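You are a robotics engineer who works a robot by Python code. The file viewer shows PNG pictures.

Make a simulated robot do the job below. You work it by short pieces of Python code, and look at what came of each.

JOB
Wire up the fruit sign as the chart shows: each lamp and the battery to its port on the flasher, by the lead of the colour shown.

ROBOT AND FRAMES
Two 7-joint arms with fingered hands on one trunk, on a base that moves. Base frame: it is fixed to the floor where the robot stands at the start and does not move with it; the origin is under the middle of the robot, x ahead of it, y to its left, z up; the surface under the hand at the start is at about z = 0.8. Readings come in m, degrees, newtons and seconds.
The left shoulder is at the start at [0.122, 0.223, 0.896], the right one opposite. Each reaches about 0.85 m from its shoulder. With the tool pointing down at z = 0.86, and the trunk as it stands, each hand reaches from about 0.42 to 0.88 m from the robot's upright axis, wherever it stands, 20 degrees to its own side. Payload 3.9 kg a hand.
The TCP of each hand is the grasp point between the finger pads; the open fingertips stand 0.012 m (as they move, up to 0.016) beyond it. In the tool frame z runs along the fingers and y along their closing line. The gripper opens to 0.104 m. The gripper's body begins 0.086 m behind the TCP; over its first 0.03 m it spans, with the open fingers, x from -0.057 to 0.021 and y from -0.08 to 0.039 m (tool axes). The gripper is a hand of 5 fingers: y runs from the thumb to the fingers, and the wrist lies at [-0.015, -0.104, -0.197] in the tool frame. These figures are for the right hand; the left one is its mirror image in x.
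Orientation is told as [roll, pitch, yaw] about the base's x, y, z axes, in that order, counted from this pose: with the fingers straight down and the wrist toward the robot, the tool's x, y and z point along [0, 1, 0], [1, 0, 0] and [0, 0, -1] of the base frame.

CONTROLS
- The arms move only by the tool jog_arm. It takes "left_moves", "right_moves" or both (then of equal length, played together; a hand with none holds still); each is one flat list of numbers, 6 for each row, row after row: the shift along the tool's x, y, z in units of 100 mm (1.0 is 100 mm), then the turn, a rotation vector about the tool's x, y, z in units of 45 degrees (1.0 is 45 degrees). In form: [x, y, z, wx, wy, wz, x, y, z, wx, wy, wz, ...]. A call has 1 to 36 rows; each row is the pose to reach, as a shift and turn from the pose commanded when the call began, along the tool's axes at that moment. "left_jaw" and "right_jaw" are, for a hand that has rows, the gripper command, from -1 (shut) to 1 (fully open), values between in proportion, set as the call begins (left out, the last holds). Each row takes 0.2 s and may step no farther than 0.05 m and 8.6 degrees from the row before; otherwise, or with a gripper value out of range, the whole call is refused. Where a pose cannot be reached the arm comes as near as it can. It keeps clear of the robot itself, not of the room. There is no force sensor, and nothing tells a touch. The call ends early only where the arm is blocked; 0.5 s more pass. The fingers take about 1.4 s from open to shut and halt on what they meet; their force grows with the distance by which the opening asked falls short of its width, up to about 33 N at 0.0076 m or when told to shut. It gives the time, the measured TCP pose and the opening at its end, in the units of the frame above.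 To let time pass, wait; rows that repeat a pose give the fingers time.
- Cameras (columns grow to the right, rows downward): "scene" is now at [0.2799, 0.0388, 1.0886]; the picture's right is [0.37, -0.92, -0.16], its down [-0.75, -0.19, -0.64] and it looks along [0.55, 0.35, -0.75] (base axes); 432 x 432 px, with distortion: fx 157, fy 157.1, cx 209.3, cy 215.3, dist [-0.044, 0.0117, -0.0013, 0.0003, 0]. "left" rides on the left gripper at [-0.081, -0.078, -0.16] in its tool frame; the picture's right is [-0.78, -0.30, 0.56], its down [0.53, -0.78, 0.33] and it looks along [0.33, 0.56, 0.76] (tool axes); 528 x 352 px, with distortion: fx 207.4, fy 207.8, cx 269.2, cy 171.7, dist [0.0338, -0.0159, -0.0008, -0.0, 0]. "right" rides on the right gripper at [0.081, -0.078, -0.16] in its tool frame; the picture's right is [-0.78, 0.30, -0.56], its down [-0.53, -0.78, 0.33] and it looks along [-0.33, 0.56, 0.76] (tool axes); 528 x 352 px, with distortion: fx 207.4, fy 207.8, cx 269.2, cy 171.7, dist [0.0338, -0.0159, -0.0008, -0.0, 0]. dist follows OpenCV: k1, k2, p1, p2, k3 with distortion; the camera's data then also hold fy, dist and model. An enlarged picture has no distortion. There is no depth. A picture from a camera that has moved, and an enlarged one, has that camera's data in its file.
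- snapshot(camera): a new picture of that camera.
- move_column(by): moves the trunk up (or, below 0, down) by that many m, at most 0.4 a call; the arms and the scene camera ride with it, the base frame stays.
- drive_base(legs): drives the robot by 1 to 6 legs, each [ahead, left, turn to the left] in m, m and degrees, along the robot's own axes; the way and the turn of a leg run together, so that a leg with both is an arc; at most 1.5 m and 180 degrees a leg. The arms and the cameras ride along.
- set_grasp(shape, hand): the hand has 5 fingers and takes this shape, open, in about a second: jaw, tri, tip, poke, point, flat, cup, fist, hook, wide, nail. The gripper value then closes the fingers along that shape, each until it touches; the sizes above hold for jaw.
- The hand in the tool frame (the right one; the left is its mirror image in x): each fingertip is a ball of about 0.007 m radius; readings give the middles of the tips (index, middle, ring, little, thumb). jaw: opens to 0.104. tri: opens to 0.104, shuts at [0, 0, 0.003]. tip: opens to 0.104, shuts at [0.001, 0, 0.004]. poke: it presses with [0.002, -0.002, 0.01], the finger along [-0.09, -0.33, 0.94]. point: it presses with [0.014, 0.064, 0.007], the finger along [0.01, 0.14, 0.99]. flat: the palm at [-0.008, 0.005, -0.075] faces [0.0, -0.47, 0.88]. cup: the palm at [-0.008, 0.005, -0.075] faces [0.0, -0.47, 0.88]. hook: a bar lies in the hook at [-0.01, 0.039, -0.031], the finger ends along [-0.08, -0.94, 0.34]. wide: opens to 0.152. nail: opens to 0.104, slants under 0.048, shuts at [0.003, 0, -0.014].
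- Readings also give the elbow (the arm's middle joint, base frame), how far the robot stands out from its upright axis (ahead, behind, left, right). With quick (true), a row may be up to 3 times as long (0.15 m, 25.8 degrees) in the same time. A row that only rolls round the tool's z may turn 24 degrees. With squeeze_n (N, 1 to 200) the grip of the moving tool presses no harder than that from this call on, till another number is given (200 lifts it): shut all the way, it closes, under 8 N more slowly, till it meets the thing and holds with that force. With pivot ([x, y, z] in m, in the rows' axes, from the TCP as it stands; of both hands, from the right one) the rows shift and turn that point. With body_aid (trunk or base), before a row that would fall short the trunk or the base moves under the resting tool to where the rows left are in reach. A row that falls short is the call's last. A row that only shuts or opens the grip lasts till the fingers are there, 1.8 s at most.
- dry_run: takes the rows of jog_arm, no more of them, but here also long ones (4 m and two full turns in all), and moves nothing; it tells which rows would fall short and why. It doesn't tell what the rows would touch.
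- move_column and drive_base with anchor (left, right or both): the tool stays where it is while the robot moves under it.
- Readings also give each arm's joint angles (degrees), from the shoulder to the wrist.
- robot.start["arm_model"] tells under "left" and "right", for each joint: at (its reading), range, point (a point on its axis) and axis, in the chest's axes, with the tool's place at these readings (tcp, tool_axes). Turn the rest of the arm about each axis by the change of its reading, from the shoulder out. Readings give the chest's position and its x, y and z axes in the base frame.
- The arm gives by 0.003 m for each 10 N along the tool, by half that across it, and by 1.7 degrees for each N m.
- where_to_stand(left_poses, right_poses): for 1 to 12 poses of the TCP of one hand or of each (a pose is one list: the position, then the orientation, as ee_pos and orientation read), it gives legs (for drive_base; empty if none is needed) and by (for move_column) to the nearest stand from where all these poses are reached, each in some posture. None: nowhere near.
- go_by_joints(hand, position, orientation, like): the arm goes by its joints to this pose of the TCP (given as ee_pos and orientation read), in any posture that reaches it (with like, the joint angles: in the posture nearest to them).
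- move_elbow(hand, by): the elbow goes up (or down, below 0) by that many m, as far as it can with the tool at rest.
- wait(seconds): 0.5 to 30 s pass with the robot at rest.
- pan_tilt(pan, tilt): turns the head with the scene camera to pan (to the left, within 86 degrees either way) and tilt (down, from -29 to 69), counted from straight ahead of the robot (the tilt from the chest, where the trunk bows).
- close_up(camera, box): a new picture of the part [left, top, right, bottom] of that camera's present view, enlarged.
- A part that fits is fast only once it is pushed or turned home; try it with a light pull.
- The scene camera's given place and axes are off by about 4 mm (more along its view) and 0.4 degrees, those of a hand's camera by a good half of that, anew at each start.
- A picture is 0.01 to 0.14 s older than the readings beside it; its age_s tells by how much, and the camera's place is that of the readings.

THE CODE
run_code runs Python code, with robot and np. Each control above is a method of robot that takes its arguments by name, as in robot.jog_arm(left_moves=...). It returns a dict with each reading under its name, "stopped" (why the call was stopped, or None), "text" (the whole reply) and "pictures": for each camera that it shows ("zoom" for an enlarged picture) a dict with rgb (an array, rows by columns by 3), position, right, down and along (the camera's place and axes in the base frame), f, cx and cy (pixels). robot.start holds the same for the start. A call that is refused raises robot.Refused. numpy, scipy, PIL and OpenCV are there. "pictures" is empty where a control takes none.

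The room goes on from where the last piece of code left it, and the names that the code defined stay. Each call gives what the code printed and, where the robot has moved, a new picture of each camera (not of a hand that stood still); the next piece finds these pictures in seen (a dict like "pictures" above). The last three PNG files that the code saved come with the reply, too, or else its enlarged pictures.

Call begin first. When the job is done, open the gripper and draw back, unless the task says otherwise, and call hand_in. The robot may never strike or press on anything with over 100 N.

Request:
begin()

```text
The code runs in /workdir/runs/start0.
clock: 0.0
left_ee_pos: [0.4813, 0.3401, 1.0841]
left_orientation: [-0.1, 0.1, 0.0]
left_opening: 0.1038
left_shape: jaw
left_fingertips: [[-0.0063, 0.0579, 0.0028], [0.011, 0.0588, 0.0039], [0.0284, 0.0593, 0.0001], [0.0429, 0.0567, -0.0195], [0.0001, -0.0587, 0.002]]
left_joint angles: [156.5, 56.6, -69.7, 88.6, 93.0, -115.4, 33.4]
left_elbow: [0.2623, 0.4876, 1.0372]
right_ee_pos: [0.4386, -0.0044, 1.076]
right_orientation: [0.0, 0.2, 0.0]
right_opening: 0.1035
right_shape: jaw
right_fingertips: [[0.0062, 0.0578, 0.0033], [-0.0109, 0.0593, 0.0047], [-0.028, 0.0589, 0.0001], [-0.0427, 0.0567, -0.0186], [0.0003, -0.0594, 0.0025]]
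right_joint angles: [157.3, 13.9, -66.2, 89.3, -83.0, 115.3, -101.6]
right_elbow: [0.3494, -0.2857, 1.1256]
trunk travel left (down, up): [-0.05, 0.341]
robot x, y, heading: [0.0028, -0.0002, -0.0]
stands out: [0.557, 0.457, 0.56, 0.354]
chest position: [0.0877, 0.0029, 0.9111]
chest axes: [[0.9161, -0.0006, -0.4009], [0.0, 1.0, -0.0015], [0.4009, 0.0014, 0.9161]]
head pan, tilt: [23.7, 27.9]
at 0 s; pictures: scene, right, left
```

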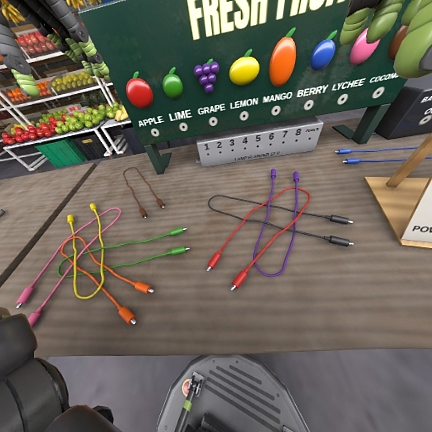

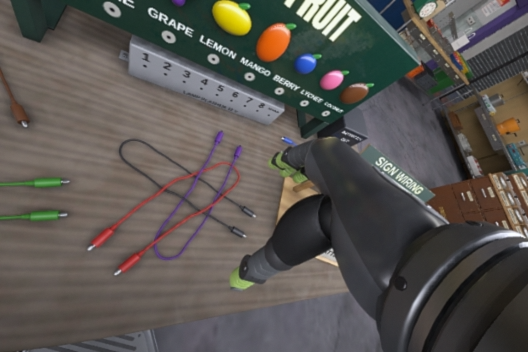

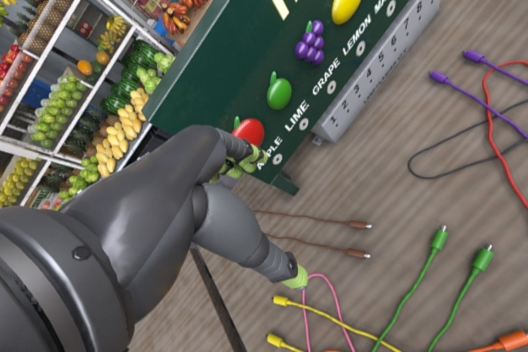

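```python
import pprint
print(robot.start.keys())
pprint.pprint(robot.start['arm_model'])
for k,v in robot.start['pictures'].items():
    print(k,{a:(b if a!='rgb' else b.shape) for a,b in v.items()})
r=robot.pan_tilt(pan=-25,tilt=20)
print(r['text'])
```

```text
dict_keys(['stopped', 'text', 'clock', 'left_ee_pos', 'left_orientation', 'left_opening', 'left_shape', 'left_fingertips', 'left_joint angles', 'left_elbow', 'right_ee_pos', 'right_orientation', 'right_opening', 'right_shape', 'right_fingertips', 'right_joint angles', 'right_elbow', 'trunk travel left (down, up)', 'robot x, y, heading', 'stands out', 'chest position', 'chest axes', 'head pan, tilt', 'pictures', 'arm_model'])
{'left': {'at': [156.51, 56.6, -69.67, 88.65, 92.97, -115.37, 33.35],
          'axis': [[0.0006, -1.0, -0.0014],
                   [-0.9183, -0.0011, 0.396],
                   [-0.2175, -0.8342, -0.5067],
                   [0.976, -0.1905, -0.1053],
                   [0.0036, 0.4976, -0.8674],
                   [-0.268, -0.8352, -0.4803],
                   [-0.8721, -0.0016, 0.4894]],
          'point': [[0.0371, 0.1522, 0.0001],
                    [0.0371, 0.2217, 0.0002],
                    [0.0585, 0.3037, 0.05],
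                    [0.1082, 0.4846, 0.1833],
                    [0.1122, 0.4534, 0.2769],
                    [0.1114, 0.3511, 0.4553],
                    [0.1594, 0.3512, 0.4284]],
          'range': [[-66.0, 170.0],
                    [-23.0, 147.0],
                    [-147.0, 147.0],
                    [2.0, 144.0],
                    [-164.0, 164.0],
                    [-115.0, 115.0],
                    [-172.0, 172.0]],
          'slides': [False, False, False, False, False, False, False],
          'tcp': [0.2864, 0.3364, 0.3166],
          'tool_axes': [[-0.0013, 1.0, 0.001],
                        [0.9157, 0.0008, 0.4019],
                        [0.4019, 0.0014, -0.9157]]},
 'right': {'at': [157.34, 13.89, -66.23, 89.31, -83.03, 115.29, -101.61],
           'axis': [[0.0006, -1.0, -0.0014],
                    [0.9239, 0.0011, -0.3826],
                    [0.3715, -0.241, 0.8966],
                    [-0.8823, -0.3923, 0.2602],
                    [-0.2845, 0.8848, 0.3691],
                    [-0.4793, 0.2022, -0.8541],
                    [0.8722, 0.0016, -0.4891]],
           'point': [[0.0373, -0.1549, -0.0004],
                     [0.0374, -0.2244, -0.0005],
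                     [0.0739, -0.2481, 0.0877],
                     [0.1533, -0.2856, 0.3004],
                     [0.1333, -0.205, 0.354],
                     [0.0748, -0.0231, 0.4299],
                     [0.1227, -0.023, 0.403]],
           'range': [[-66.0, 170.0],
                     [-23.0, 147.0],
                     [-147.0, 147.0],
                     [2.0, 144.0],
                     [-164.0, 164.0],
                     [-115.0, 115.0],
                     [-172.0, 172.0]],
           'slides': [False, False, False, False, False, False, False],
           'tcp': [0.2497, -0.0077, 0.2913],
           'tool_axes': [[-0.001, 1.0, 0.0015],
                         [0.9155, 0.0003, 0.4022],
                         [0.4022, 0.0018, -0.9155]]}}
scene {'position': array([0.2799, 0.0388, 1.0886]), 'right': array([ 0.3686, -0.9157, -0.1599]), 'down': array([-0.7466, -0.1892, -0.6378]), 'along': array([ 0.5538,  0.3545, -0.7534]), 'f': 157.0, 'cx': 209.3, 'cy': 215.3, 'fy': 157.1, 'dist': array([-0.044 ,  0.0117, -0.0013,  0.0003,  0.    ]), 'model': 'radial', 'age_s': 0.024, 'rgb': (432, 432, 3)}
right {'position': array([0.3597, 0.0747, 1.2357]), 'right': array([ 0.2982, -0.7745,  0.5579]), 'down': array([-0.7763, -0.5368, -0.3303]), 'along': array([ 0.5554, -0.3346, -0.7613]), 'f': 207.4, 'cx': 269.2, 'cy': 171.7, 'fy': 207.8, 'dist': array([ 0.0338, -0.0159, -0.0008, -0.    ,  0.    ]), 'model': 'radial', 'age_s': 0.027, 'rgb': (352, 528, 3)}
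left {'position': array([0.4024, 0.2592, 1.2438]), 'right': array([-0.2969, -0.778 , -0.5537]), 'down': array([-0.7786,  0.533 , -0.3314]), 'along': array([ 0.5529,  0.3326, -0.764 ]), 'f': 207.4, 'cx': 269.2, 'cy': 171.7, 'fy': 207.8, 'dist': array([ 0.0338, -0.0159, -0.0008, -0.    ,  0.    ]), 'model': 'radial', 'age_s': 0.046, 'rgb': (352, 528, 3)}
clock: 1.6
left_ee_pos: [0.4812, 0.3402, 1.0842]
left_orientation: [-0.1, 0.2, 0.0]
left_opening: 0.1038
left_shape: jaw
left_fingertips: [[-0.0063, 0.0579, 0.0028], [0.011, 0.0588, 0.0039], [0.0284, 0.0593, 0.0001], [0.0429, 0.0567, -0.0195], [0.0001, -0.0587, 0.002]]
left_joint angles: [156.5, 56.6, -69.6, 88.6, 93.0, -115.4, 33.3]
left_elbow: [0.2623, 0.4876, 1.0372]
right_ee_pos: [0.4386, -0.0042, 1.0759]
right_orientation: [0.0, 0.2, 0.0]
right_opening: 0.1035
right_shape: jaw
right_fingertips: [[0.0062, 0.0578, 0.0033], [-0.0109, 0.0593, 0.0047], [-0.028, 0.0589, 0.0001], [-0.0427, 0.0567, -0.0186], [0.0003, -0.0594, 0.0025]]
right_joint angles: [157.3, 13.8, -66.3, 89.2, -83.0, 115.3, -101.6]
right_elbow: [0.3462, -0.2851, 1.1238]
trunk travel left (down, up): [-0.05, 0.341]
robot x, y, heading: [0.0028, -0.0002, -0.0]
stands out: [0.557, 0.457, 0.56, 0.353]
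chest position: [0.0877, 0.0029, 0.9111]
chest axes: [[0.9161, -0.0006, -0.4009], [0.0, 1.0, -0.0015], [0.4009, 0.0014, 0.9161]]
head pan, tilt: [-25.0, 20.0]
at 2 s; pictures: scene
```

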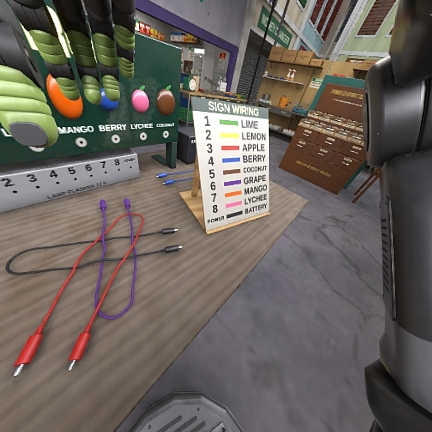

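```python
from PIL import Image
import cv2
def save(p,name):
    Image.fromarray(p['rgb']).save(name)
r=robot.close_up(camera='scene',box=[170,85,290,240]); print(r['pictures'].keys()); 
z=r['pictures']['zoom']; print({a:(b if a!='rgb' else b.shape) for a,b in z.items()})
save(z,'a.png')
r=robot.close_up(camera='scene',box=[90,100,220,230]); save(r['pictures']['zoom'],'b.png')
r=robot.close_up(camera='scene',box=[0,90,160,250]); save(r['pictures']['zoom'],'c.png')
```

```text
dict_keys(['zoom'])
{'position': array([ 0.2859, -0.0383,  1.1002]), 'right': array([-0.3877, -0.9058,  0.171 ]), 'down': array([-0.6603,  0.1434, -0.7372]), 'along': array([ 0.6432, -0.3987, -0.6537]), 'f': 426.4, 'cx': 157.9, 'cy': 363.8, 'age_s': 0.032, 'rgb': (432, 432, 3)}
at 2 s; pictures: a.png, b.png, c.png
```

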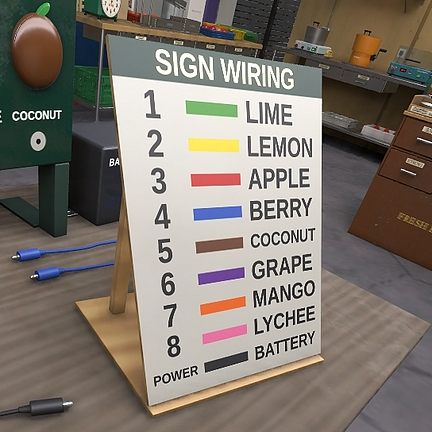

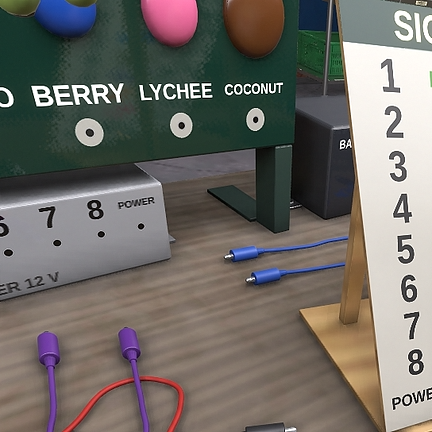

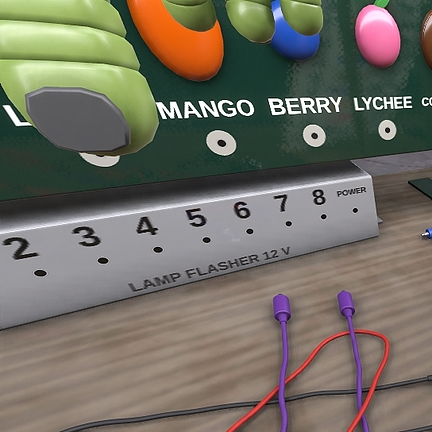

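```python
import time, datetime, os
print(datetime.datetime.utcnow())
from scipy.spatial.transform import Rotation as Rot
np.set_printoptions(precision=4,suppress=True,linewidth=150)
R0=np.array([[0,1,0],[1,0,0],[0,0,-1.]]).T
def o2R(o): return Rot.from_euler('xyz',o,degrees=True).as_matrix()@R0
def R2o(R): return Rot.from_matrix(R@R0.T).as_euler('xyz',degrees=True)
for sh in ['tip','tri','nail','jaw']:
    r=robot.set_grasp(shape=sh,hand='right')
    print(sh,r['right_opening'],r['right_fingertips'])
    for j in [-0.4,-0.75,-1]:
        r=robot.jog_arm(right_moves=[0]*6,right_jaw=j)
        print('  ',j,r['right_opening'],r['right_fingertips'],r['clock'])
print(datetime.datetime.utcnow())
print(r['text'])
```

```text
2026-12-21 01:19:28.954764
tip 0.0979 [[0.0, 0.0582, 0.0015], [-0.0088, -0.0028, -0.0453], [-0.0252, -0.0069, -0.0502], [-0.0365, -0.0086, -0.0558], [0.0003, -0.0594, 0.0025]]
   -0.4 0.0329 [[-0.0002, 0.0233, 0.0033], [-0.009, -0.0036, -0.0472], [-0.0247, -0.0068, -0.0555], [-0.0364, -0.0085, -0.0614], [0.0004, -0.0237, 0.0035]] 4.9
   -0.75 0.0126 [[0.001, 0.0116, 0.0041], [-0.009, -0.0036, -0.0472], [-0.0249, -0.0073, -0.0558], [-0.0373, -0.0072, -0.0617], [-0.0001, -0.0142, 0.0033]] 6.4
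   -1 0.0 [[0.0015, 0.002, 0.0029], [-0.0089, -0.0038, -0.0488], [-0.0248, -0.0069, -0.0574], [-0.0358, -0.0077, -0.0628], [-0.0008, -0.0052, 0.0024]] 7.4
tri 0.0956 [[0.0055, 0.0525, 0.0043], [-0.0089, 0.0541, 0.0054], [-0.0248, -0.0069, -0.0574], [-0.0364, -0.0078, -0.0635], [-0.0007, -0.0512, 0.0044]]
   -0.4 0.0297 [[0.008, 0.0212, 0.0038], [-0.0083, 0.0223, 0.0036], [-0.0242, -0.0066, -0.0547], [-0.036, -0.0078, -0.0623], [0.0002, -0.0207, 0.0035]] 10.2
   -0.75 0.0131 [[0.0077, 0.0132, 0.0037], [-0.0092, 0.0121, 0.0028], [-0.0244, -0.0074, -0.0564], [-0.0368, -0.0077, -0.0619], [0.0002, -0.0115, 0.0021]] 11.6
   -1 0.0 [[0.0071, 0.0027, 0.0048], [-0.0097, 0.0015, 0.0023], [-0.0254, -0.007, -0.0581], [-0.0357, -0.0076, -0.064], [0.0004, -0.0011, 0.0021]] 12.7
nail 0.0952 [[0.0008, 0.0528, 0.0038], [-0.0089, -0.0062, -0.0446], [-0.0254, -0.007, -0.0581], [-0.0371, -0.0076, -0.0627], [-0.0008, -0.0517, 0.004]]
   -0.4 0.0294 [[0.0016, 0.0189, -0.0152], [-0.009, -0.0032, -0.0477], [-0.0244, -0.0073, -0.0554], [-0.0353, -0.0077, -0.0626], [0.0019, -0.0202, -0.0164]] 15.6
   -0.75 0.0137 [[0.0029, 0.0133, -0.0142], [-0.0085, -0.0041, -0.0478], [-0.0244, -0.0073, -0.0554], [-0.0353, -0.0077, -0.0626], [0.0034, -0.014, -0.0149]] 17.2
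   -1 0.0 [[0.0042, 0.004, -0.0134], [-0.0079, -0.0035, -0.048], [-0.0244, -0.0073, -0.0554], [-0.0353, -0.0077, -0.0626], [0.0029, -0.0072, -0.0146]] 18.5
jaw 0.0928 [[0.0051, 0.0543, 0.0037], [-0.0108, 0.0496, 0.0039], [-0.0289, 0.051, 0.0018], [-0.0417, 0.0476, -0.0136], [0.0001, -0.0551, 0.0029]]
   -0.4 0.0298 [[0.006, 0.0221, 0.0043], [-0.0112, 0.0215, 0.0038], [-0.0272, 0.0236, 0.0001], [-0.0434, 0.0262, -0.0117], [0.0006, -0.0233, 0.004]] 21.2
   -0.75 0.0118 [[0.0057, 0.0107, 0.0027], [-0.0112, 0.0116, 0.0025], [-0.0271, 0.014, 0.0], [-0.0422, 0.016, -0.0122], [0.0, -0.0103, 0.0015]] 22.6
   -1 0.0003 [[0.006, 0.005, 0.0034], [-0.0108, 0.0032, 0.0031], [-0.0269, 0.0045, 0.0002], [-0.043, 0.0068, -0.0113], [-0.0009, -0.0011, 0.0012]] 23.5
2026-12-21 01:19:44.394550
clock: 23.5
left_ee_pos: [0.4812, 0.3402, 1.0842]
left_orientation: [-0.1, 0.2, 0.0]
left_opening: 0.1038
left_shape: jaw
left_fingertips: [[-0.0063, 0.0579, 0.0028], [0.011, 0.0588, 0.0039], [0.0284, 0.0593, 0.0001], [0.0429, 0.0567, -0.0195], [0.0001, -0.0587, 0.002]]
left_joint angles: [156.5, 56.6, -69.6, 88.6, 93.0, -115.4, 33.3]
left_elbow: [0.2623, 0.4876, 1.0372]
right_ee_pos: [0.4359, -0.005, 1.078]
right_orientation: [0.0, 0.2, 0.0]
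right_opening: 0.0003
right_shape: jaw
right_fingertips: [[0.006, 0.005, 0.0034], [-0.0108, 0.0032, 0.0031], [-0.0269, 0.0045, 0.0002], [-0.043, 0.0068, -0.0113], [-0.0009, -0.0011, 0.0012]]
right_joint angles: [157.4, 14.0, -66.1, 89.3, -82.9, 115.5, -101.7]
right_elbow: [0.3472, -0.2837, 1.1262]
right joints allow a turn about the tool's z of: [20.0, -80.0]
trunk travel left (down, up): [-0.05, 0.341]
robot x, y, heading: [0.0028, -0.0002, -0.0]
stands out: [0.557, 0.457, 0.56, 0.354]
chest position: [0.0877, 0.0028, 0.9111]
chest axes: [[0.9161, -0.0006, -0.4009], [0.0, 1.0, -0.0015], [0.4009, 0.0014, 0.9161]]
head pan, tilt: [-25.0, 20.0]
at 24 s; pictures: scene, right
```

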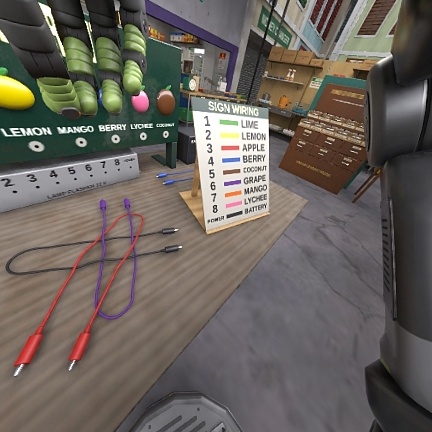

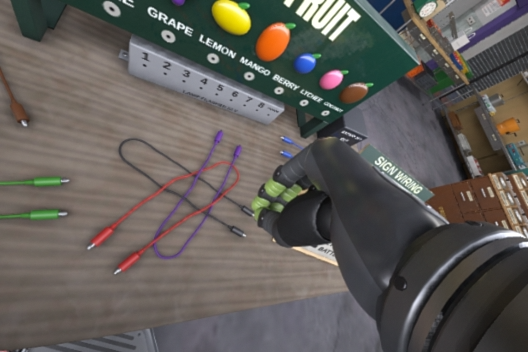

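```python
lib = r'''
import numpy as np, cv2, time, datetime, os, pickle
from PIL import Image
from scipy.spatial.transform import Rotation as Rot
np.set_printoptions(precision=4,suppress=True,linewidth=150)
R0=np.array([[0,1,0],[1,0,0],[0,0,-1.]]).T
def o2R(o): return Rot.from_euler('xyz',o,degrees=True).as_matrix()@R0
def R2o(R): return Rot.from_matrix(R@R0.T).as_euler('xyz',degrees=True)
def unit(v): v=np.array(v,float); return v/np.linalg.norm(v)
def camR(p): return np.array([p['right'],p['down'],p['along']]).T
def Kd(p):
    K=np.array([[p['f'],0,p['cx']],[0,p.get('fy',p['f']),p['cy']],[0,0,1.]])
    d=np.array(p['dist'],float) if p.get('dist') is not None else np.zeros(5)
    return K,d
def ray(p,uv):
    K,d=Kd(p)
    n=cv2.undistortPointsIter(np.array([[uv]],float),K,d,None,None,(3,50,1e-9))[0,0]
    return np.array(p['position'],float),unit(camR(p)@np.array([n[0],n[1],1]))
def proj(p,X):
    K,d=Kd(p); X=np.atleast_2d(np.array(X,float))
    Xc=(X-np.array(p['position']))@camR(p)
    uv=cv2.projectPoints(Xc,np.zeros(3),np.zeros(3),K,d)[0][:,0]
    return uv[0] if len(uv)==1 else uv
def onplane(p,uv,P0,n):
    o,d=ray(p,uv); t=np.dot(np.array(P0)-o,n)/np.dot(d,n); return o+t*d
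def onz(p,uv,z): return onplane(p,uv,[0,0,z],np.array([0,0,1.]))
def tri(obs):
    A=np.zeros((3,3));b=np.zeros(3);rs=[ray(p,uv) for p,uv in obs]
    for o,d in rs:
        M=np.eye(3)-np.outer(d,d);A+=M;b+=M@o
    X=np.linalg.solve(A,b)
    return X,np.array([np.linalg.norm(np.cross(X-o,d)) for o,d in rs])*1000
def save(p,name):
    Image.fromarray(p['rgb'] if isinstance(p,dict) else p).save(name)
def cu(cam,box): return robot.close_up(camera=cam,box=[int(round(b)) for b in box])['pictures']['zoom']
def snap(cam): return robot.snapshot(camera=cam)['pictures'][cam]
'''
open('lib1.py','w').write(lib); exec(lib)
r=robot.pan_tilt(pan=23.7,tilt=20)
S=r['pictures']['scene']
zs=cu('scene',[130,90,400,260]); save(zs,'a.png')
zr=cu('right',[90,0,370,160]); save(zr,'b.png')
zl=cu('left',[230,0,470,200]); save(zl,'c.png')
print(zs['rgb'].shape,zr['rgb'].shape,zl['rgb'].shape)
```

```text
Traceback (most recent call last):
  File "code4", line 40, in <module>
    S=r['pictures']['scene']
      ~~~~~~~~~~~~~^^^^^^^^^
KeyError: 'scene'
at 25 s; pictures: scene
```

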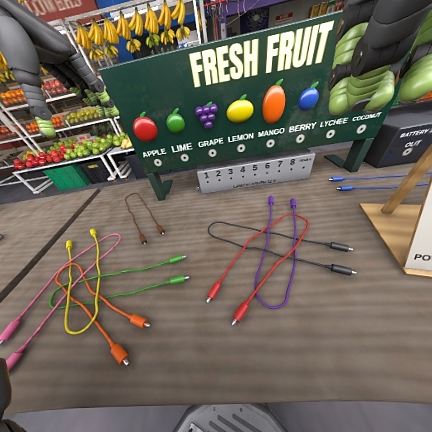

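```python
zs=cu('scene',[130,50,400,260]); save(zs,'a.png')
zr=cu('right',[90,0,370,160]); save(zr,'b.png')
zl=cu('left',[230,0,470,200]); save(zl,'c.png')
print(zs['rgb'].shape,zr['rgb'].shape,zl['rgb'].shape)
```

```text
(432, 432, 3) (354, 528, 3) (354, 528, 3)
at 25 s; pictures: a.png, b.png, c.png
```

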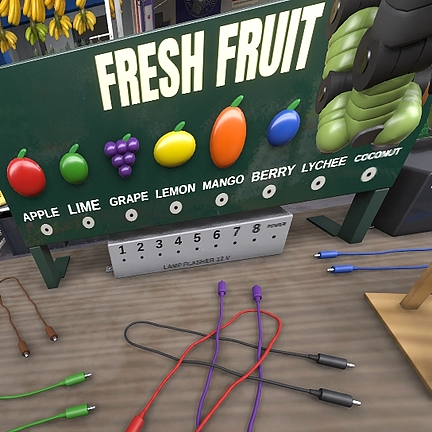

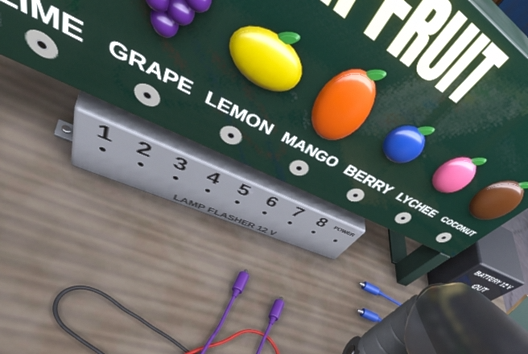

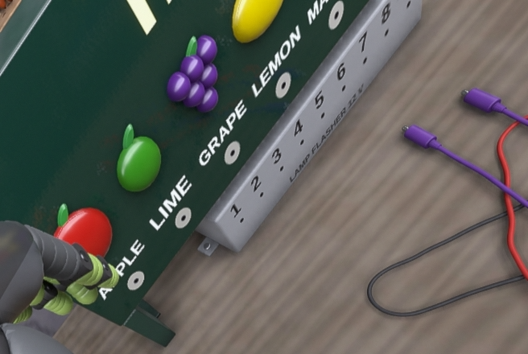

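```python
F={'apple':[(zs,(47,229)),(zl,(136,280))],
'lime':[(zs,(88,222)),(zr,(41,44)),(zl,(183,217))],
'grape':[(zs,(131,215)),(zr,(147,95)),(zl,(232,152))],
'lemon':[(zs,(176,207)),(zr,(230,135)),(zl,(283,84))],
'mango':[(zs,(222,199)),(zr,(299,168)),(zl,(336,13))],
'berry':[(zs,(269,191)),(zr,(355,195))],
'lychee':[(zs,(318,183)),(zr,(403,218))],
'coconut':[(zs,(369,174)),(zr,(443,237))],
'p1':[(zs,(123,260)),(zr,(102,149)),(zl,(242,219))],
'p2':[(zs,(141,257)),(zr,(141,163)),(zl,(262,194))],
'p4':[(zs,(179,251)),(zr,(208,189)),(zl,(303,142))],
'p8':[(zs,(256,240)),(zr,(313,232)),(zl,(388,29))],
'pw':[(zs,(277,236)),(zr,(335,240))],
'fl_bl':[(zs,(116,277)),(zr,(74,167)),(zl,(239,253))],
'fl_br':[(zs,(284,252)),(zr,(343,259))],
'purple1':[(zs,(222,288)),(zr,(241,282)),(zl,(418,137))],
'purple2':[(zs,(257,292)),(zr,(276,309)),(zl,(481,100))],
'blue1':[(zs,(329,255)),(zr,(370,288))],
}
for k,v in F.items(): print(k,*tri(v))
```

```text
apple [0.6338 0.3674 0.9391] [3.0992 3.0992]
lime [0.6629 0.2912 0.9388] [4.1587 4.6282 5.2592]
grape [0.6944 0.217  0.9389] [4.497  4.3325 5.4196]
lemon [0.7252 0.1429 0.94  ] [3.4714 4.047  5.5649]
mango [0.7568 0.0689 0.9405] [3.6867 3.9674 5.6695]
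berry [ 0.7795 -0.0023  0.9417] [1.9056 1.9056]
lychee [ 0.8138 -0.0758  0.9402] [1.9219 1.9219]
coconut [ 0.846  -0.1484  0.94  ] [0.872 0.872]
p1 [0.6812 0.2428 0.8519] [5.4113 4.1552 5.3299]
p2 [0.6958 0.2085 0.8525] [5.2189 3.5241 4.2316]
p4 [0.7255 0.1394 0.8525] [3.154  1.963  3.1589]
p8 [0.7849 0.0015 0.8517] [3.3322 3.0697 6.2119]
pw [ 0.7956 -0.0315  0.8524] [0.7835 0.7835]
fl_bl [0.6723 0.2653 0.81  ] [3.7375 5.6099 3.0782]
fl_br [ 0.8226 -0.0624  0.8062] [6.1412 6.1412]
purple1 [0.6691 0.0477 0.8129] [3.6495 2.6312 3.3391]
purple2 [ 0.6625 -0.0084  0.8169] [3.1626 1.7467 3.5911]
blue1 [ 0.8063 -0.1293  0.8105] [0.166 0.166]
at 25 s; pictures: none, as the robot has not moved
```

```python
lib2=r'''
def ortho(pics,z,c,ang,W,H,res,grid=0.05):
    """top view: up = direction ang, centre c"""
    a=np.radians(ang); fw=np.array([np.cos(a),np.sin(a),0]); lf=np.array([-np.sin(a),np.cos(a),0])
    nu,nv=int(W/res),int(H/res)
    U,V=np.meshgrid(np.arange(nu),np.arange(nv))
    X=np.array([c[0],c[1],z])+(-(U-nu/2)*res)[...,None]*lf+(-(V-nv/2)*res)[...,None]*fw
    out=np.zeros((nv,nu,3),np.uint8); best=np.full((nv,nu),-1.)
    for p in pics:
        K,d=Kd(p); Xc=(X-np.array(p['position']))@camR(p)
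        zz=np.maximum(Xc[...,2],1e-3); x=Xc[...,0]/zz;y=Xc[...,1]/zz;r2=x*x+y*y
        k=1+d[0]*r2+d[1]*r2*r2
        xd=x*k+2*d[2]*x*y+d[3]*(r2+2*x*x); yd=y*k+d[2]*(r2+2*y*y)+2*d[3]*x*y
        u=(K[0,0]*xd+K[0,2]).astype(np.float32); v=(K[1,1]*yd+K[1,2]).astype(np.float32)
        h,w=p['rgb'].shape[:2]
        ok=(Xc[...,2]>0.01)&(u>=0)&(u<w-1)&(v>=0)&(v<h-1)&((r2<4)|(abs(d[0])<1e-9))
        sc=np.where(ok,p['f']*(1+r2)**0.25,-1)
        im=cv2.remap(p['rgb'],u,v,cv2.INTER_CUBIC)
        m=sc>best; out[m]=im[m]; best[m]=sc[m]
    return out
'''
open('lib2.py','w').write(lib2); exec(lib2)
P=[]
for pan,tilt in [(60,25),(22,25),(-15,25)]:
    robot.pan_tilt(pan=pan,tilt=tilt)
    p=snap('scene'); P.append(p)
    if pan==60: save(p,'b.png')
    for box in ([100,120,230,250],[200,120,330,250],[100,220,230,350],[200,220,330,350]):
        P.append(cu('scene',box))
o=ortho(P,0.805,[0.6,0.15],22,1.6,0.9,0.0014); save(o,'a.png'); print(o.shape)
```

```text
(642, 1142, 3)
at 29 s; pictures: scene, b.png, a.png
```

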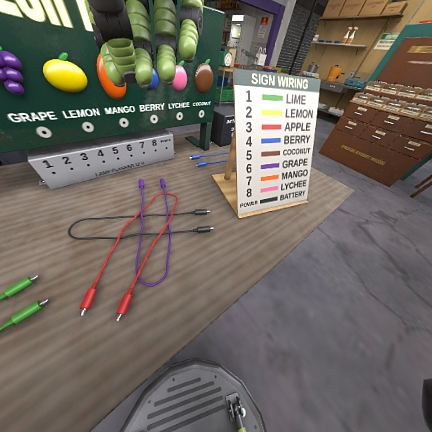

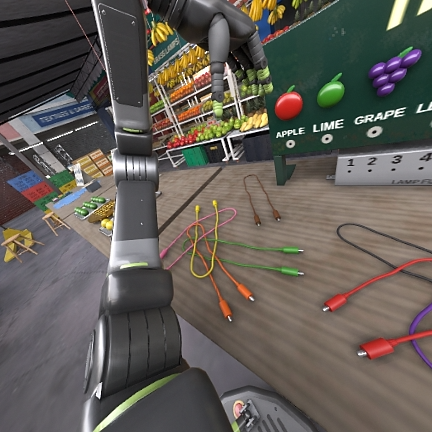

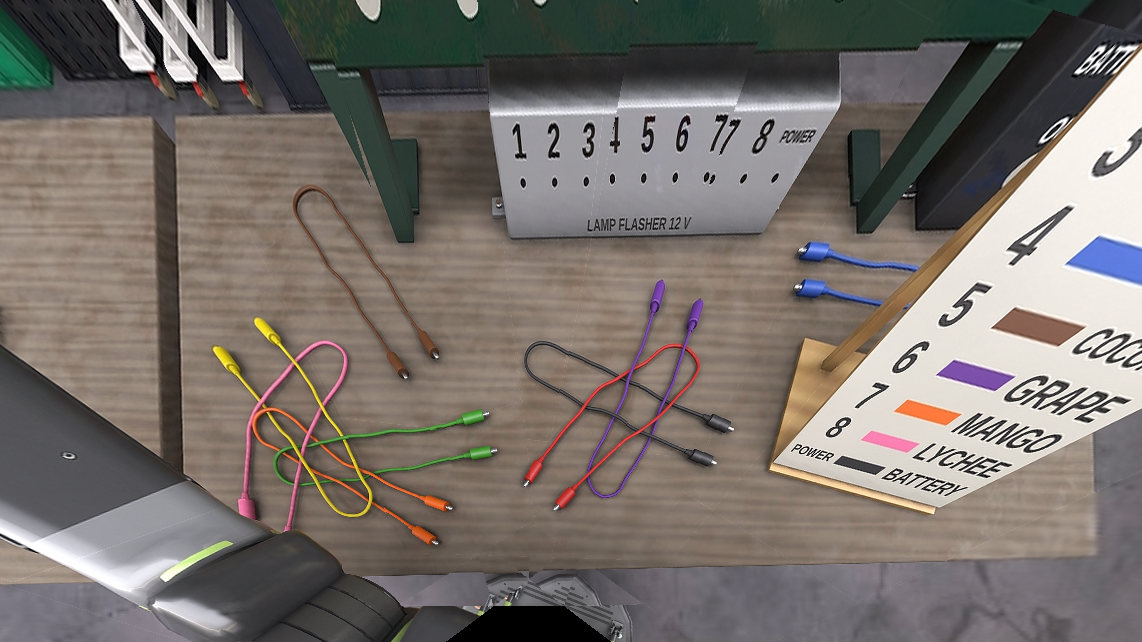

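```python
lib3=r'''
ST={}
def upd(r):
    for k,v in r.items():
        if k not in('pictures',): ST[k]=v
    if r.get('stopped'): print('STOPPED:',r['stopped'])
    return r
def pose(h): return np.array(ST[h+'_ee_pos'],float),o2R(ST[h+'_orientation'])
def rows_for(p0,Ra,way,step=0.03,rstep=6.0):
    rows=[];pc,Rc=p0,Ra
    for p1,R1 in way:
        p1=np.array(p1,float)
        rv=Rot.from_matrix(Rc.T@R1).as_rotvec()
        n=max(1,int(np.ceil(max(np.linalg.norm(p1-pc)/step,np.degrees(np.linalg.norm(rv))/rstep))))
        for i in range(1,n+1):
            rows.append((pc+(p1-pc)*i/n,Rc@Rot.from_rotvec(rv*i/n).as_matrix()))
        pc,Rc=p1,R1
    return rows
def flat(p0,Ra,rows):
    out=[]
    for p,R in rows:
        out+=list(Ra.T@(p-p0)/0.1)+list(Rot.from_matrix(Ra.T@R).as_rotvec()/(np.pi/4))
    return [float(x) for x in out]
def jog(h,fl,**kw):
    a={h+'_moves':fl}
    if 'jaw' in kw:
        j=kw.pop('jaw')
        if j is not None: a[h+'_jaw']=float(j)
    return upd(robot.jog_arm(**a,**kw))
def path(h,way,step=0.03,rstep=6.0,**kw):
    p0,Ra=pose(h); rows=rows_for(p0,Ra,way,step,rstep)
    while rows:
        k=1
        while k<min(36,len(rows)) and np.degrees(Rot.from_matrix(Ra.T@rows[k][1]).magnitude())<170: k+=1
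        r=jog(h,flat(p0,Ra,rows[:k]),**kw)
        if r['stopped']: return r
        p0,Ra=rows[k-1]; rows=rows[k:]
    return r
def err(h,p,R):
    p0,Ra=pose(h); return (p0-np.array(p))*1000,np.degrees(Rot.from_matrix(Ra@R.T).as_rotvec())
def move(h,p,R=None,**kw):
    if R is None: R=pose(h)[1]
    return path(h,[(p,R)],**kw)
def dry(h,way):
    p0,Ra=pose(h); rows=rows_for(p0,Ra,way,0.1,25)[:36]
    return robot.dry_run(**{h+'_moves':flat(p0,Ra,rows)})
def grip(h,op,**kw):
    j=-1 if op<=0 else min(1,op/0.104*2-1)
    return jog(h,[0]*6,jaw=j,**kw)
TA=23.0
def RT(): return Rot.from_euler('z',TA,degrees=True).as_matrix()
def B(u,v=None,z=None):
    return RT()@np.array(u if v is None else [u,v,z],float)
def T(X): return np.array(X,float)@RT()
def Rplug(h,phi,th,roll=0):
    """tool orientation for a plug pointing phi (table frame, deg), fingers leaning th toward the tip"""
    a=np.radians(phi+TA); d=np.array([np.cos(a),np.sin(a),0]); t=np.radians(th)
    z=np.sin(t)*d+np.cos(t)*np.array([0,0,-1.]); rt=np.array([d[1],-d[0],0])
    y=rt if h=='right' else -rt
    R=np.array([np.cross(y,z),y,z]).T
    return Rot.from_rotvec(d*np.radians(roll)).as_matrix()@R
def show():
    for h in('left','right'): print(h,'T',T(ST[h+'_ee_pos']),'o',ST[h+'_orientation'],'open',ST[h+'_opening'],'q',ST[h+'_joint angles'],'elb',T(ST[h+'_elbow']))
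    b=ST['robot x, y, heading']; print('base T',T([b[0],b[1],0])[:2],b[2]-TA,'chest',T(ST['chest position']),'trav',ST['trunk travel left (down, up)'],'t',ST['clock'])
def base_to(u,v,hd=0,**kw):
    b=ST['robot x, y, heading']; X=B(u,v,0); a=np.radians(b[2]); dx,dy=X[0]-b[0],X[1]-b[1]
    ah,lf=dx*np.cos(a)+dy*np.sin(a),-dx*np.sin(a)+dy*np.cos(a); tn=hd+TA-b[2]
    legs=[]
    if np.hypot(ah,lf)>0.005: legs.append([float(ah),float(lf),0.])
    if abs(tn)>0.7: legs.append([0.,0.,float(tn)])
    if legs: return upd(robot.drive_base(legs=legs,**kw))
def head(pan,tilt): return upd(robot.pan_tilt(pan=float(np.clip(pan,-86,86)),tilt=float(np.clip(tilt,-29,69))))
'''
open('lib3.py','w').write(lib3); exec(lib3)
upd(robot.wait(seconds=0.5)); show()
upd(robot.set_grasp(shape='tip',hand='right')); upd(robot.set_grasp(shape='tip',hand='left'))
r=base_to(-0.12,0,0); show()
head(0,20)
print(r['text'])
```

```text
left T [0.5759 0.1251 1.0842] o [-0.2, 0.2, 0.0] open 0.1038 q [156.5, 56.6, -69.6, 88.6, 93.0, -115.4, 33.3] elb [0.432  0.3463 1.0372]
right T [ 0.3993 -0.1749  1.078 ] o [0.0, 0.2, 0.0] open 0.0003 q [157.4, 14.0, -66.1, 89.3, -82.9, 115.5, -101.7] elb [ 0.2087 -0.3968  1.1262]
base T [ 0.0025 -0.0013] -23.0 chest [ 0.0819 -0.0316  0.9111] trav [-0.05, 0.341] t 29.9
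left T [0.3599 0.3393 1.083 ] o [-0.1, 0.3, 23.0] open 0.0976 q [156.5, 56.5, -69.7, 88.6, 93.0, -115.4, 33.4] elb [0.1359 0.485  1.0346]
right T [ 0.3145 -0.0051  1.076 ] o [-0.1, 0.1, 23.1] open 0.104 q [157.4, 14.0, -66.1, 89.3, -82.9, 115.5, -101.7] elb [ 0.2266 -0.2843  1.1259]
base T [-0.1218  0.0013] 0.10000000000000142 chest [-0.0333  0.0021  0.9117] trav [-0.05, 0.341] t 34.3
clock: 34.3
left_ee_pos: [0.1987, 0.4529, 1.083]
left_orientation: [-0.1, 0.3, 23.0]
left_opening: 0.0976
left_shape: tip
left_fingertips: [[0.0003, 0.0583, 0.0017], [0.0089, -0.0038, -0.0471], [0.0254, -0.0075, -0.0546], [0.0357, -0.0081, -0.0609], [-0.0001, -0.0598, 0.0015]]
left_joint angles: [156.5, 56.5, -69.7, 88.6, 93.0, -115.4, 33.4]
left_elbow: [-0.0644, 0.4996, 1.0346]
right_ee_pos: [0.2915, 0.1182, 1.076]
right_orientation: [-0.1, 0.1, 23.1]
right_opening: 0.104
right_shape: tip
right_fingertips: [[0.0001, 0.0588, 0.0021], [-0.0089, -0.0044, -0.0472], [-0.0249, -0.007, -0.0549], [-0.0357, -0.0083, -0.0625], [0.0004, -0.0594, 0.0024]]
right_joint angles: [157.4, 14.0, -66.1, 89.3, -82.9, 115.5, -101.7]
right_elbow: [0.3197, -0.1732, 1.1259]
trunk travel left (down, up): [-0.05, 0.341]
robot x, y, heading: [-0.1126, -0.0464, 23.1]
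stands out: [0.548, 0.457, 0.56, 0.355]
chest position: [-0.0315, -0.0111, 0.9117]
chest axes: [[0.8434, 0.3575, -0.4012], [-0.3907, 0.9205, -0.0011], [0.3689, 0.1576, 0.916]]
head pan, tilt: [-14.9, 25.1]
at 36 s; pictures: scene, right, left
```

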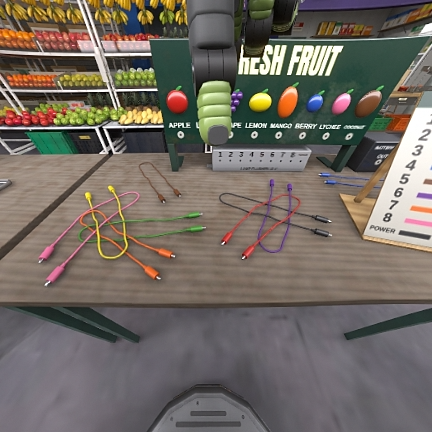

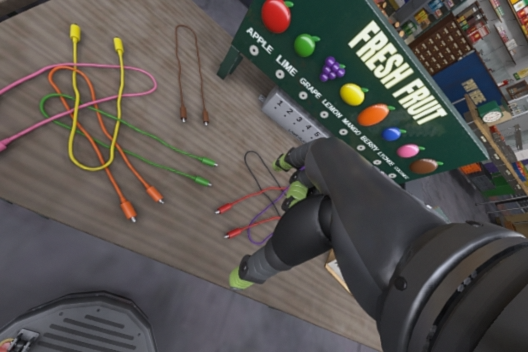

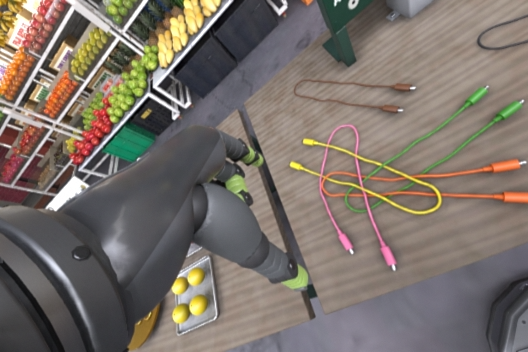

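```python
lib4=r'''
from scipy.optimize import least_squares
AM=robot.start['arm_model']
def rodr(a,t):
    K=np.array([[0,-a[2],a[1]],[a[2],0,-a[0]],[-a[1],a[0],0]]); return np.eye(3)+np.sin(t)*K+(1-np.cos(t))*K@K
_A={h:(np.array([unit(a) for a in AM[h]['axis']]),np.array(AM[h]['point']),np.array(AM[h]['at']),np.array(AM[h]['range']),np.array(AM[h]['tcp']),Rot.from_matrix(np.array(AM[h]['tool_axes']).T).as_matrix()) for h in AM}
def fkc(h,q):
    ax,pt,at,rg,tcp,TR=_A[h]; R=np.eye(3);t=np.zeros(3);PT=[];AX=[]
    for i in range(7):
        PT.append(R@pt[i]+t);AX.append(R@ax[i])
        Ri=rodr(ax[i],np.radians(q[i]-at[i])); t=R@(pt[i]-Ri@pt[i])+t; R=R@Ri
    return R@tcp+t,R@TR,np.array(PT),np.array(AX)
def chest(): return np.array(ST['chest position']),np.array(ST['chest axes']).T
def chest_at(u,v,hd=0,z=None):
    c,C=chest(); b=ST['robot x, y, heading']; Rz=Rot.from_euler('z',hd+TA-b[2],degrees=True).as_matrix()
    c2=Rz@(c-np.array([b[0],b[1],0]))+B(u,v,0)
    if z is not None: c2[2]=z
    return c2,Rz@C
def fk(h,q,ch=None):
    c,C=ch or chest(); p,R,PT,AX=fkc(h,q); return c+C@p,C@R,c+PT@C.T
def ik1(h,p,R,q0,ch=None,it=80,cen=0.3):
    c,C=ch or chest(); pc=C.T@(np.array(p)-c); Rc=C.T@R; rg=_A[h][3]; q=np.array(q0,float); mid=rg.mean(1); hw=(rg[:,1]-rg[:,0])/2
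    for k in range(it):
        x,Rq,PT,AX=fkc(h,q); e=np.r_[pc-x,0.3*Rot.from_matrix(Rc@Rq.T).as_rotvec()]
        J=np.vstack([np.cross(AX,x-PT).T,0.3*AX.T])
        Jp=J.T@np.linalg.inv(J@J.T+1e-4*np.eye(6)); dq=Jp@e
        if k<it-12:
            s=(q-mid)/hw; dq+=(np.eye(7)-Jp@J)@(-cen*s**5)
        elif np.linalg.norm(e)<1e-4: break
        dq*=min(1,0.3/max(1e-9,np.abs(dq).max())); q=np.clip(q+np.degrees(dq),rg[:,0],rg[:,1])
    return q,np.linalg.norm(e),np.minimum(q-rg[:,0],rg[:,1]-q).min()
def ik(h,p,R,ch=None,n=8,seed=0):
    rg=_A[h][3]; rs=np.random.RandomState(seed); out=[]
    for i in range(n):
        q0=np.array(ST[h+'_joint angles']) if i==0 else rg.mean(1)+(rs.rand(7)-.5)*(rg[:,1]-rg[:,0])*0.7
        q,e,m=ik1(h,p,R,q0,ch)
        if e<2e-3 and not any(np.abs(q-o[1]).max()<15 for o in out): out.append((m,q))
    return sorted(out,key=lambda o:-o[0])
'''
open('lib4.py','w').write(lib4); exec(lib4)
for h in ('left','right'):
    p,R,PT=fk(h,ST[h+'_joint angles']); print(h,err(h,p,R))
for k in ['apple','coconut','p1','pw']: print(k,T(tri(F[k])[0]))
t=time.time()
for bu in (-0.12,0.0):
  ch=chest_at(bu,0)
  for v in (0.0,-0.2,-0.4):
    for z in (0.85,):
      for th in (35,50):
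        s=ik('right',B(0.70,v,z),Rplug('right',0,th),ch,n=5)
        print(bu,v,z,th,[(round(m),q.round().astype(int).tolist(),T(fk('right',q,ch)[2][3]).round(2).tolist()) for m,q in s[:2]])
print(time.time()-t)
```

```text
left (array([ 2.9985,  2.3476, -2.9508]), array([-0.2853,  0.2698,  0.0322]))
right (array([ 2.222 ,  2.4605, -1.9739]), array([-0.0572, -0.0121,  0.0949]))
apple [0.7269 0.0906 0.9391]
coconut [ 0.7208 -0.4672  0.94  ]
p1 [ 0.7219 -0.0427  0.8519]
pw [ 0.7201 -0.3399  0.8524]
-0.12 0.0 0.85 35 []
-0.12 0.0 0.85 50 []
-0.12 -0.2 0.85 35 [(26, [131, 8, -108, 46, -117, 89, -43], [0.32, -0.25, 0.99]), (15, [102, -8, -12, 45, -33, -99, 102], [0.32, -0.17, 0.85])]
-0.12 -0.2 0.85 50 [(29, [132, 15, -111, 64, -126, 86, -22], [0.31, -0.29, 0.99]), (18, [91, -5, -18, 64, -34, -94, 110], [0.31, -0.19, 0.79])]
-0.12 -0.4 0.85 35 [(36, [130, 31, -104, 50, -123, 79, -57], [0.28, -0.37, 0.97]), (26, [100, 9, -3, 50, -28, -89, 86], [0.32, -0.27, 0.84])]
-0.12 -0.4 0.85 50 [(30, [88, 7, 3, 67, -31, -81, 90], [0.3, -0.26, 0.78]), (29, [129, 39, -105, 67, -135, 74, -37], [0.26, -0.41, 0.96])]
0.0 0.0 0.85 35 [(12, [139, -9, -111, 59, -101, 103, -20], [0.41, -0.15, 1.03])]
0.0 0.0 0.85 50 [(14, [140, -7, -114, 71, -109, 101, -2], [0.42, -0.16, 1.03])]
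0.0 -0.2 0.85 35 [(15, [141, 24, -112, 88, -110, 100, -22], [0.4, -0.34, 1.03]), (4, [83, -18, -3, 88, -56, -111, 78], [0.4, -0.12, 0.76])]
0.0 -0.2 0.85 50 [(16, [141, 27, -114, 98, -122, 99, -6], [0.39, -0.35, 1.03]), (10, [74, -13, -11, 98, -51, -104, 90], [0.38, -0.14, 0.71])]
0.0 -0.4 0.85 35 [(21, [134, 52, -101, 91, -126, 94, -44], [0.33, -0.47, 0.97]), (15, [86, -8, 21, 91, -52, -96, 57], [0.42, -0.19, 0.77])]
0.0 -0.4 0.85 50 [(24, [129, 58, -99, 102, -140, 90, -30], [0.31, -0.49, 0.95]), (22, [76, -1, 14, 102, -37, -92, 70], [0.39, -0.22, 0.71])]
4.436401128768921
at 36 s; pictures: none, as the robot has not moved
```

```python
print(dry('right',[(B(0.42,-0.2,1.08),Rplug('right',20,45))])['text'])
print(dry('left',[(B(0.42,0.3,1.08),Rplug('left',-20,45))])['text'])
head(-35,5)
c1=cu('scene',[130,110,330,310]); save(c1,'a.png')
```

```text
every row is in reach
right fingertips at the last pose, as now bent (base frame): [[0.506, -0.062, 1.078], [0.433, -0.044, 1.106], [0.419, -0.053, 1.101], [0.409, -0.061, 1.098], [0.426, 0.024, 1.078]]
every row is in reach
left fingertips at the last pose, as now bent (base frame): [[0.267, 0.497, 1.08], [0.229, 0.433, 1.108], [0.212, 0.429, 1.102], [0.201, 0.428, 1.099], [0.273, 0.379, 1.08]]
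at 39 s; pictures: scene, a.png
```

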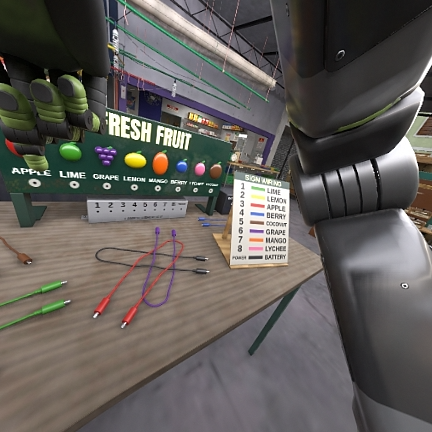

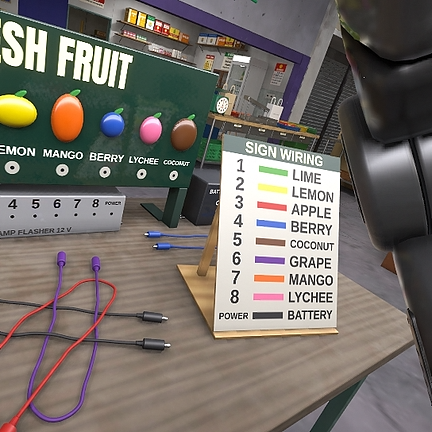

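```python
r=move('right',B(0.45,-0.2,1.08),Rplug('right',20,45)); 
r=move('left',B(0.45,0.3,1.08),Rplug('left',-20,45)); show()
head(-15,10)
```

```text
left T [0.451  0.3018 1.0803] o [-45.1, 0.0, 92.9] open 0.0976 q [151.3, 53.0, -74.5, 105.3, 67.6, -112.0, 122.0] elb [0.1667 0.4732 1.0275]
right T [ 0.4507 -0.2011  1.0804] o [44.8, 0.2, -47.3] open 0.104 q [156.0, 39.4, -81.0, 103.8, -107.3, 113.8, -43.9] elb [ 0.1961 -0.416   1.0762]
base T [-0.1218  0.0013] 0.10000000000000142 chest [-0.0332  0.0013  0.91  ] trav [-0.05, 0.341] t 48.9
at 50 s; pictures: scene, right, left
```

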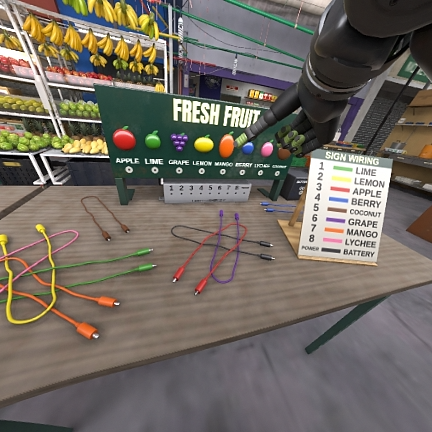

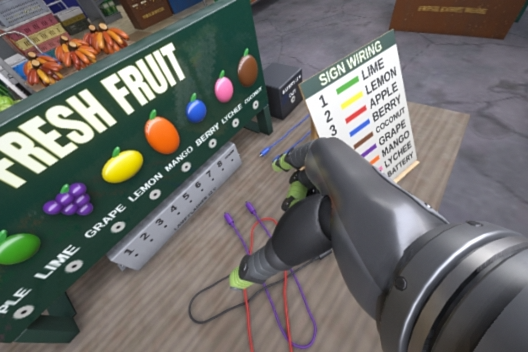

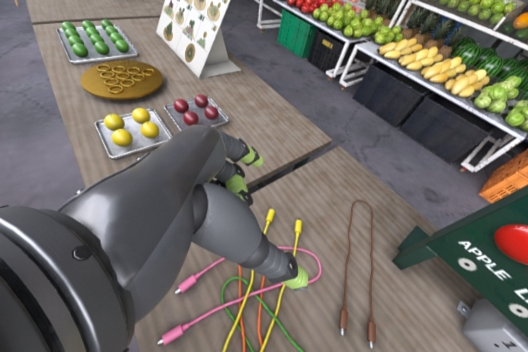

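```python
c2=cu('right',[240,20,440,200]); save(c2,'a.png')
c3=cu('scene',[250,130,410,290]); save(c3,'b.png')
c4=cu('right',[210,190,298,248]); save(c4,'c.png')
```

```text
at 53 s; pictures: a.png, b.png, c.png
```

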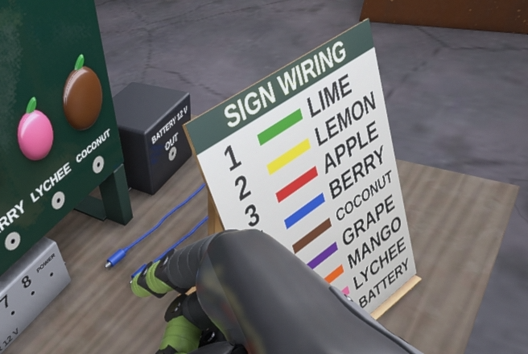

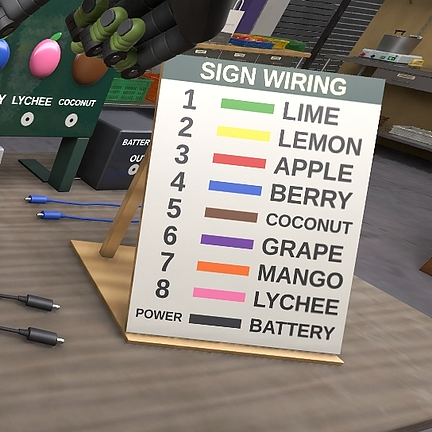

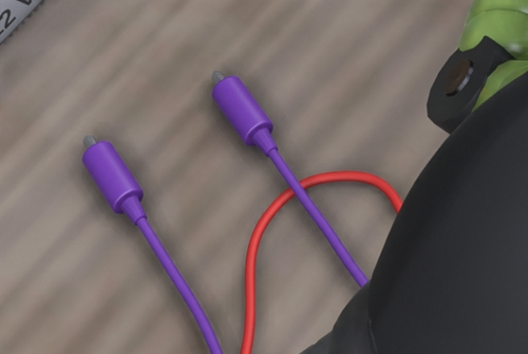

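```python
for k,v in {'chartTL':[(c2,(185,125)),(c3,(163,56))],'chartTR':[(c2,(367,19)),(c3,(385,54))],'chartBR':[(c2,(417,275)),(c3,(341,355))],
 'batt':[(c2,(172,153)),(c3,(134,169))],'battTL':[(c2,(141,133)),(c3,(114,132))],'battBL':[(c2,(152,194)),(c3,(98,190))],'coco':[(c2,(98,165)),(c3,(71,120))],'blue':[(c2,(117,256)),(c3,(40,199))]}.items():
    X,e=tri(v); print(k,T(X),e)
for uv in [(127,340),(70,241),(343,364)]: print(T(onz(c3,uv,0.81)))
print(T(onz(c2,(191,93),0.9)))
print(c4['f'],np.linalg.norm(onz(c4,(112,178),0.812)-c4['position']))
```

```text
chartTL [ 0.5513 -0.4151  1.064 ] [1.0627 1.0627]
chartTR [ 0.4694 -0.5826  1.0902] [3.1223 3.1223]
chartBR [ 0.3395 -0.6036  0.8069] [0.894 0.894]
batt [ 0.7366 -0.6533  0.8436] [0.3121 0.3121]
battTL [ 0.7513 -0.5927  0.9093] [3.5679 3.5679]
battBL [ 0.7424 -0.5961  0.7975] [0.9924 0.9924]
coco [ 0.7313 -0.4759  0.9348] [1.0391 1.0391]
blue [ 0.7005 -0.4429  0.8057] [0.4029 0.4029]
[ 0.3942 -0.3621  0.81  ]
[ 0.5714 -0.4129  0.81  ]
[ 0.3276 -0.5859  0.81  ]
[ 0.7522 -0.7427  0.9   ]
1247.2 0.516037234330938
at 53 s; pictures: none, as the robot has not moved
```

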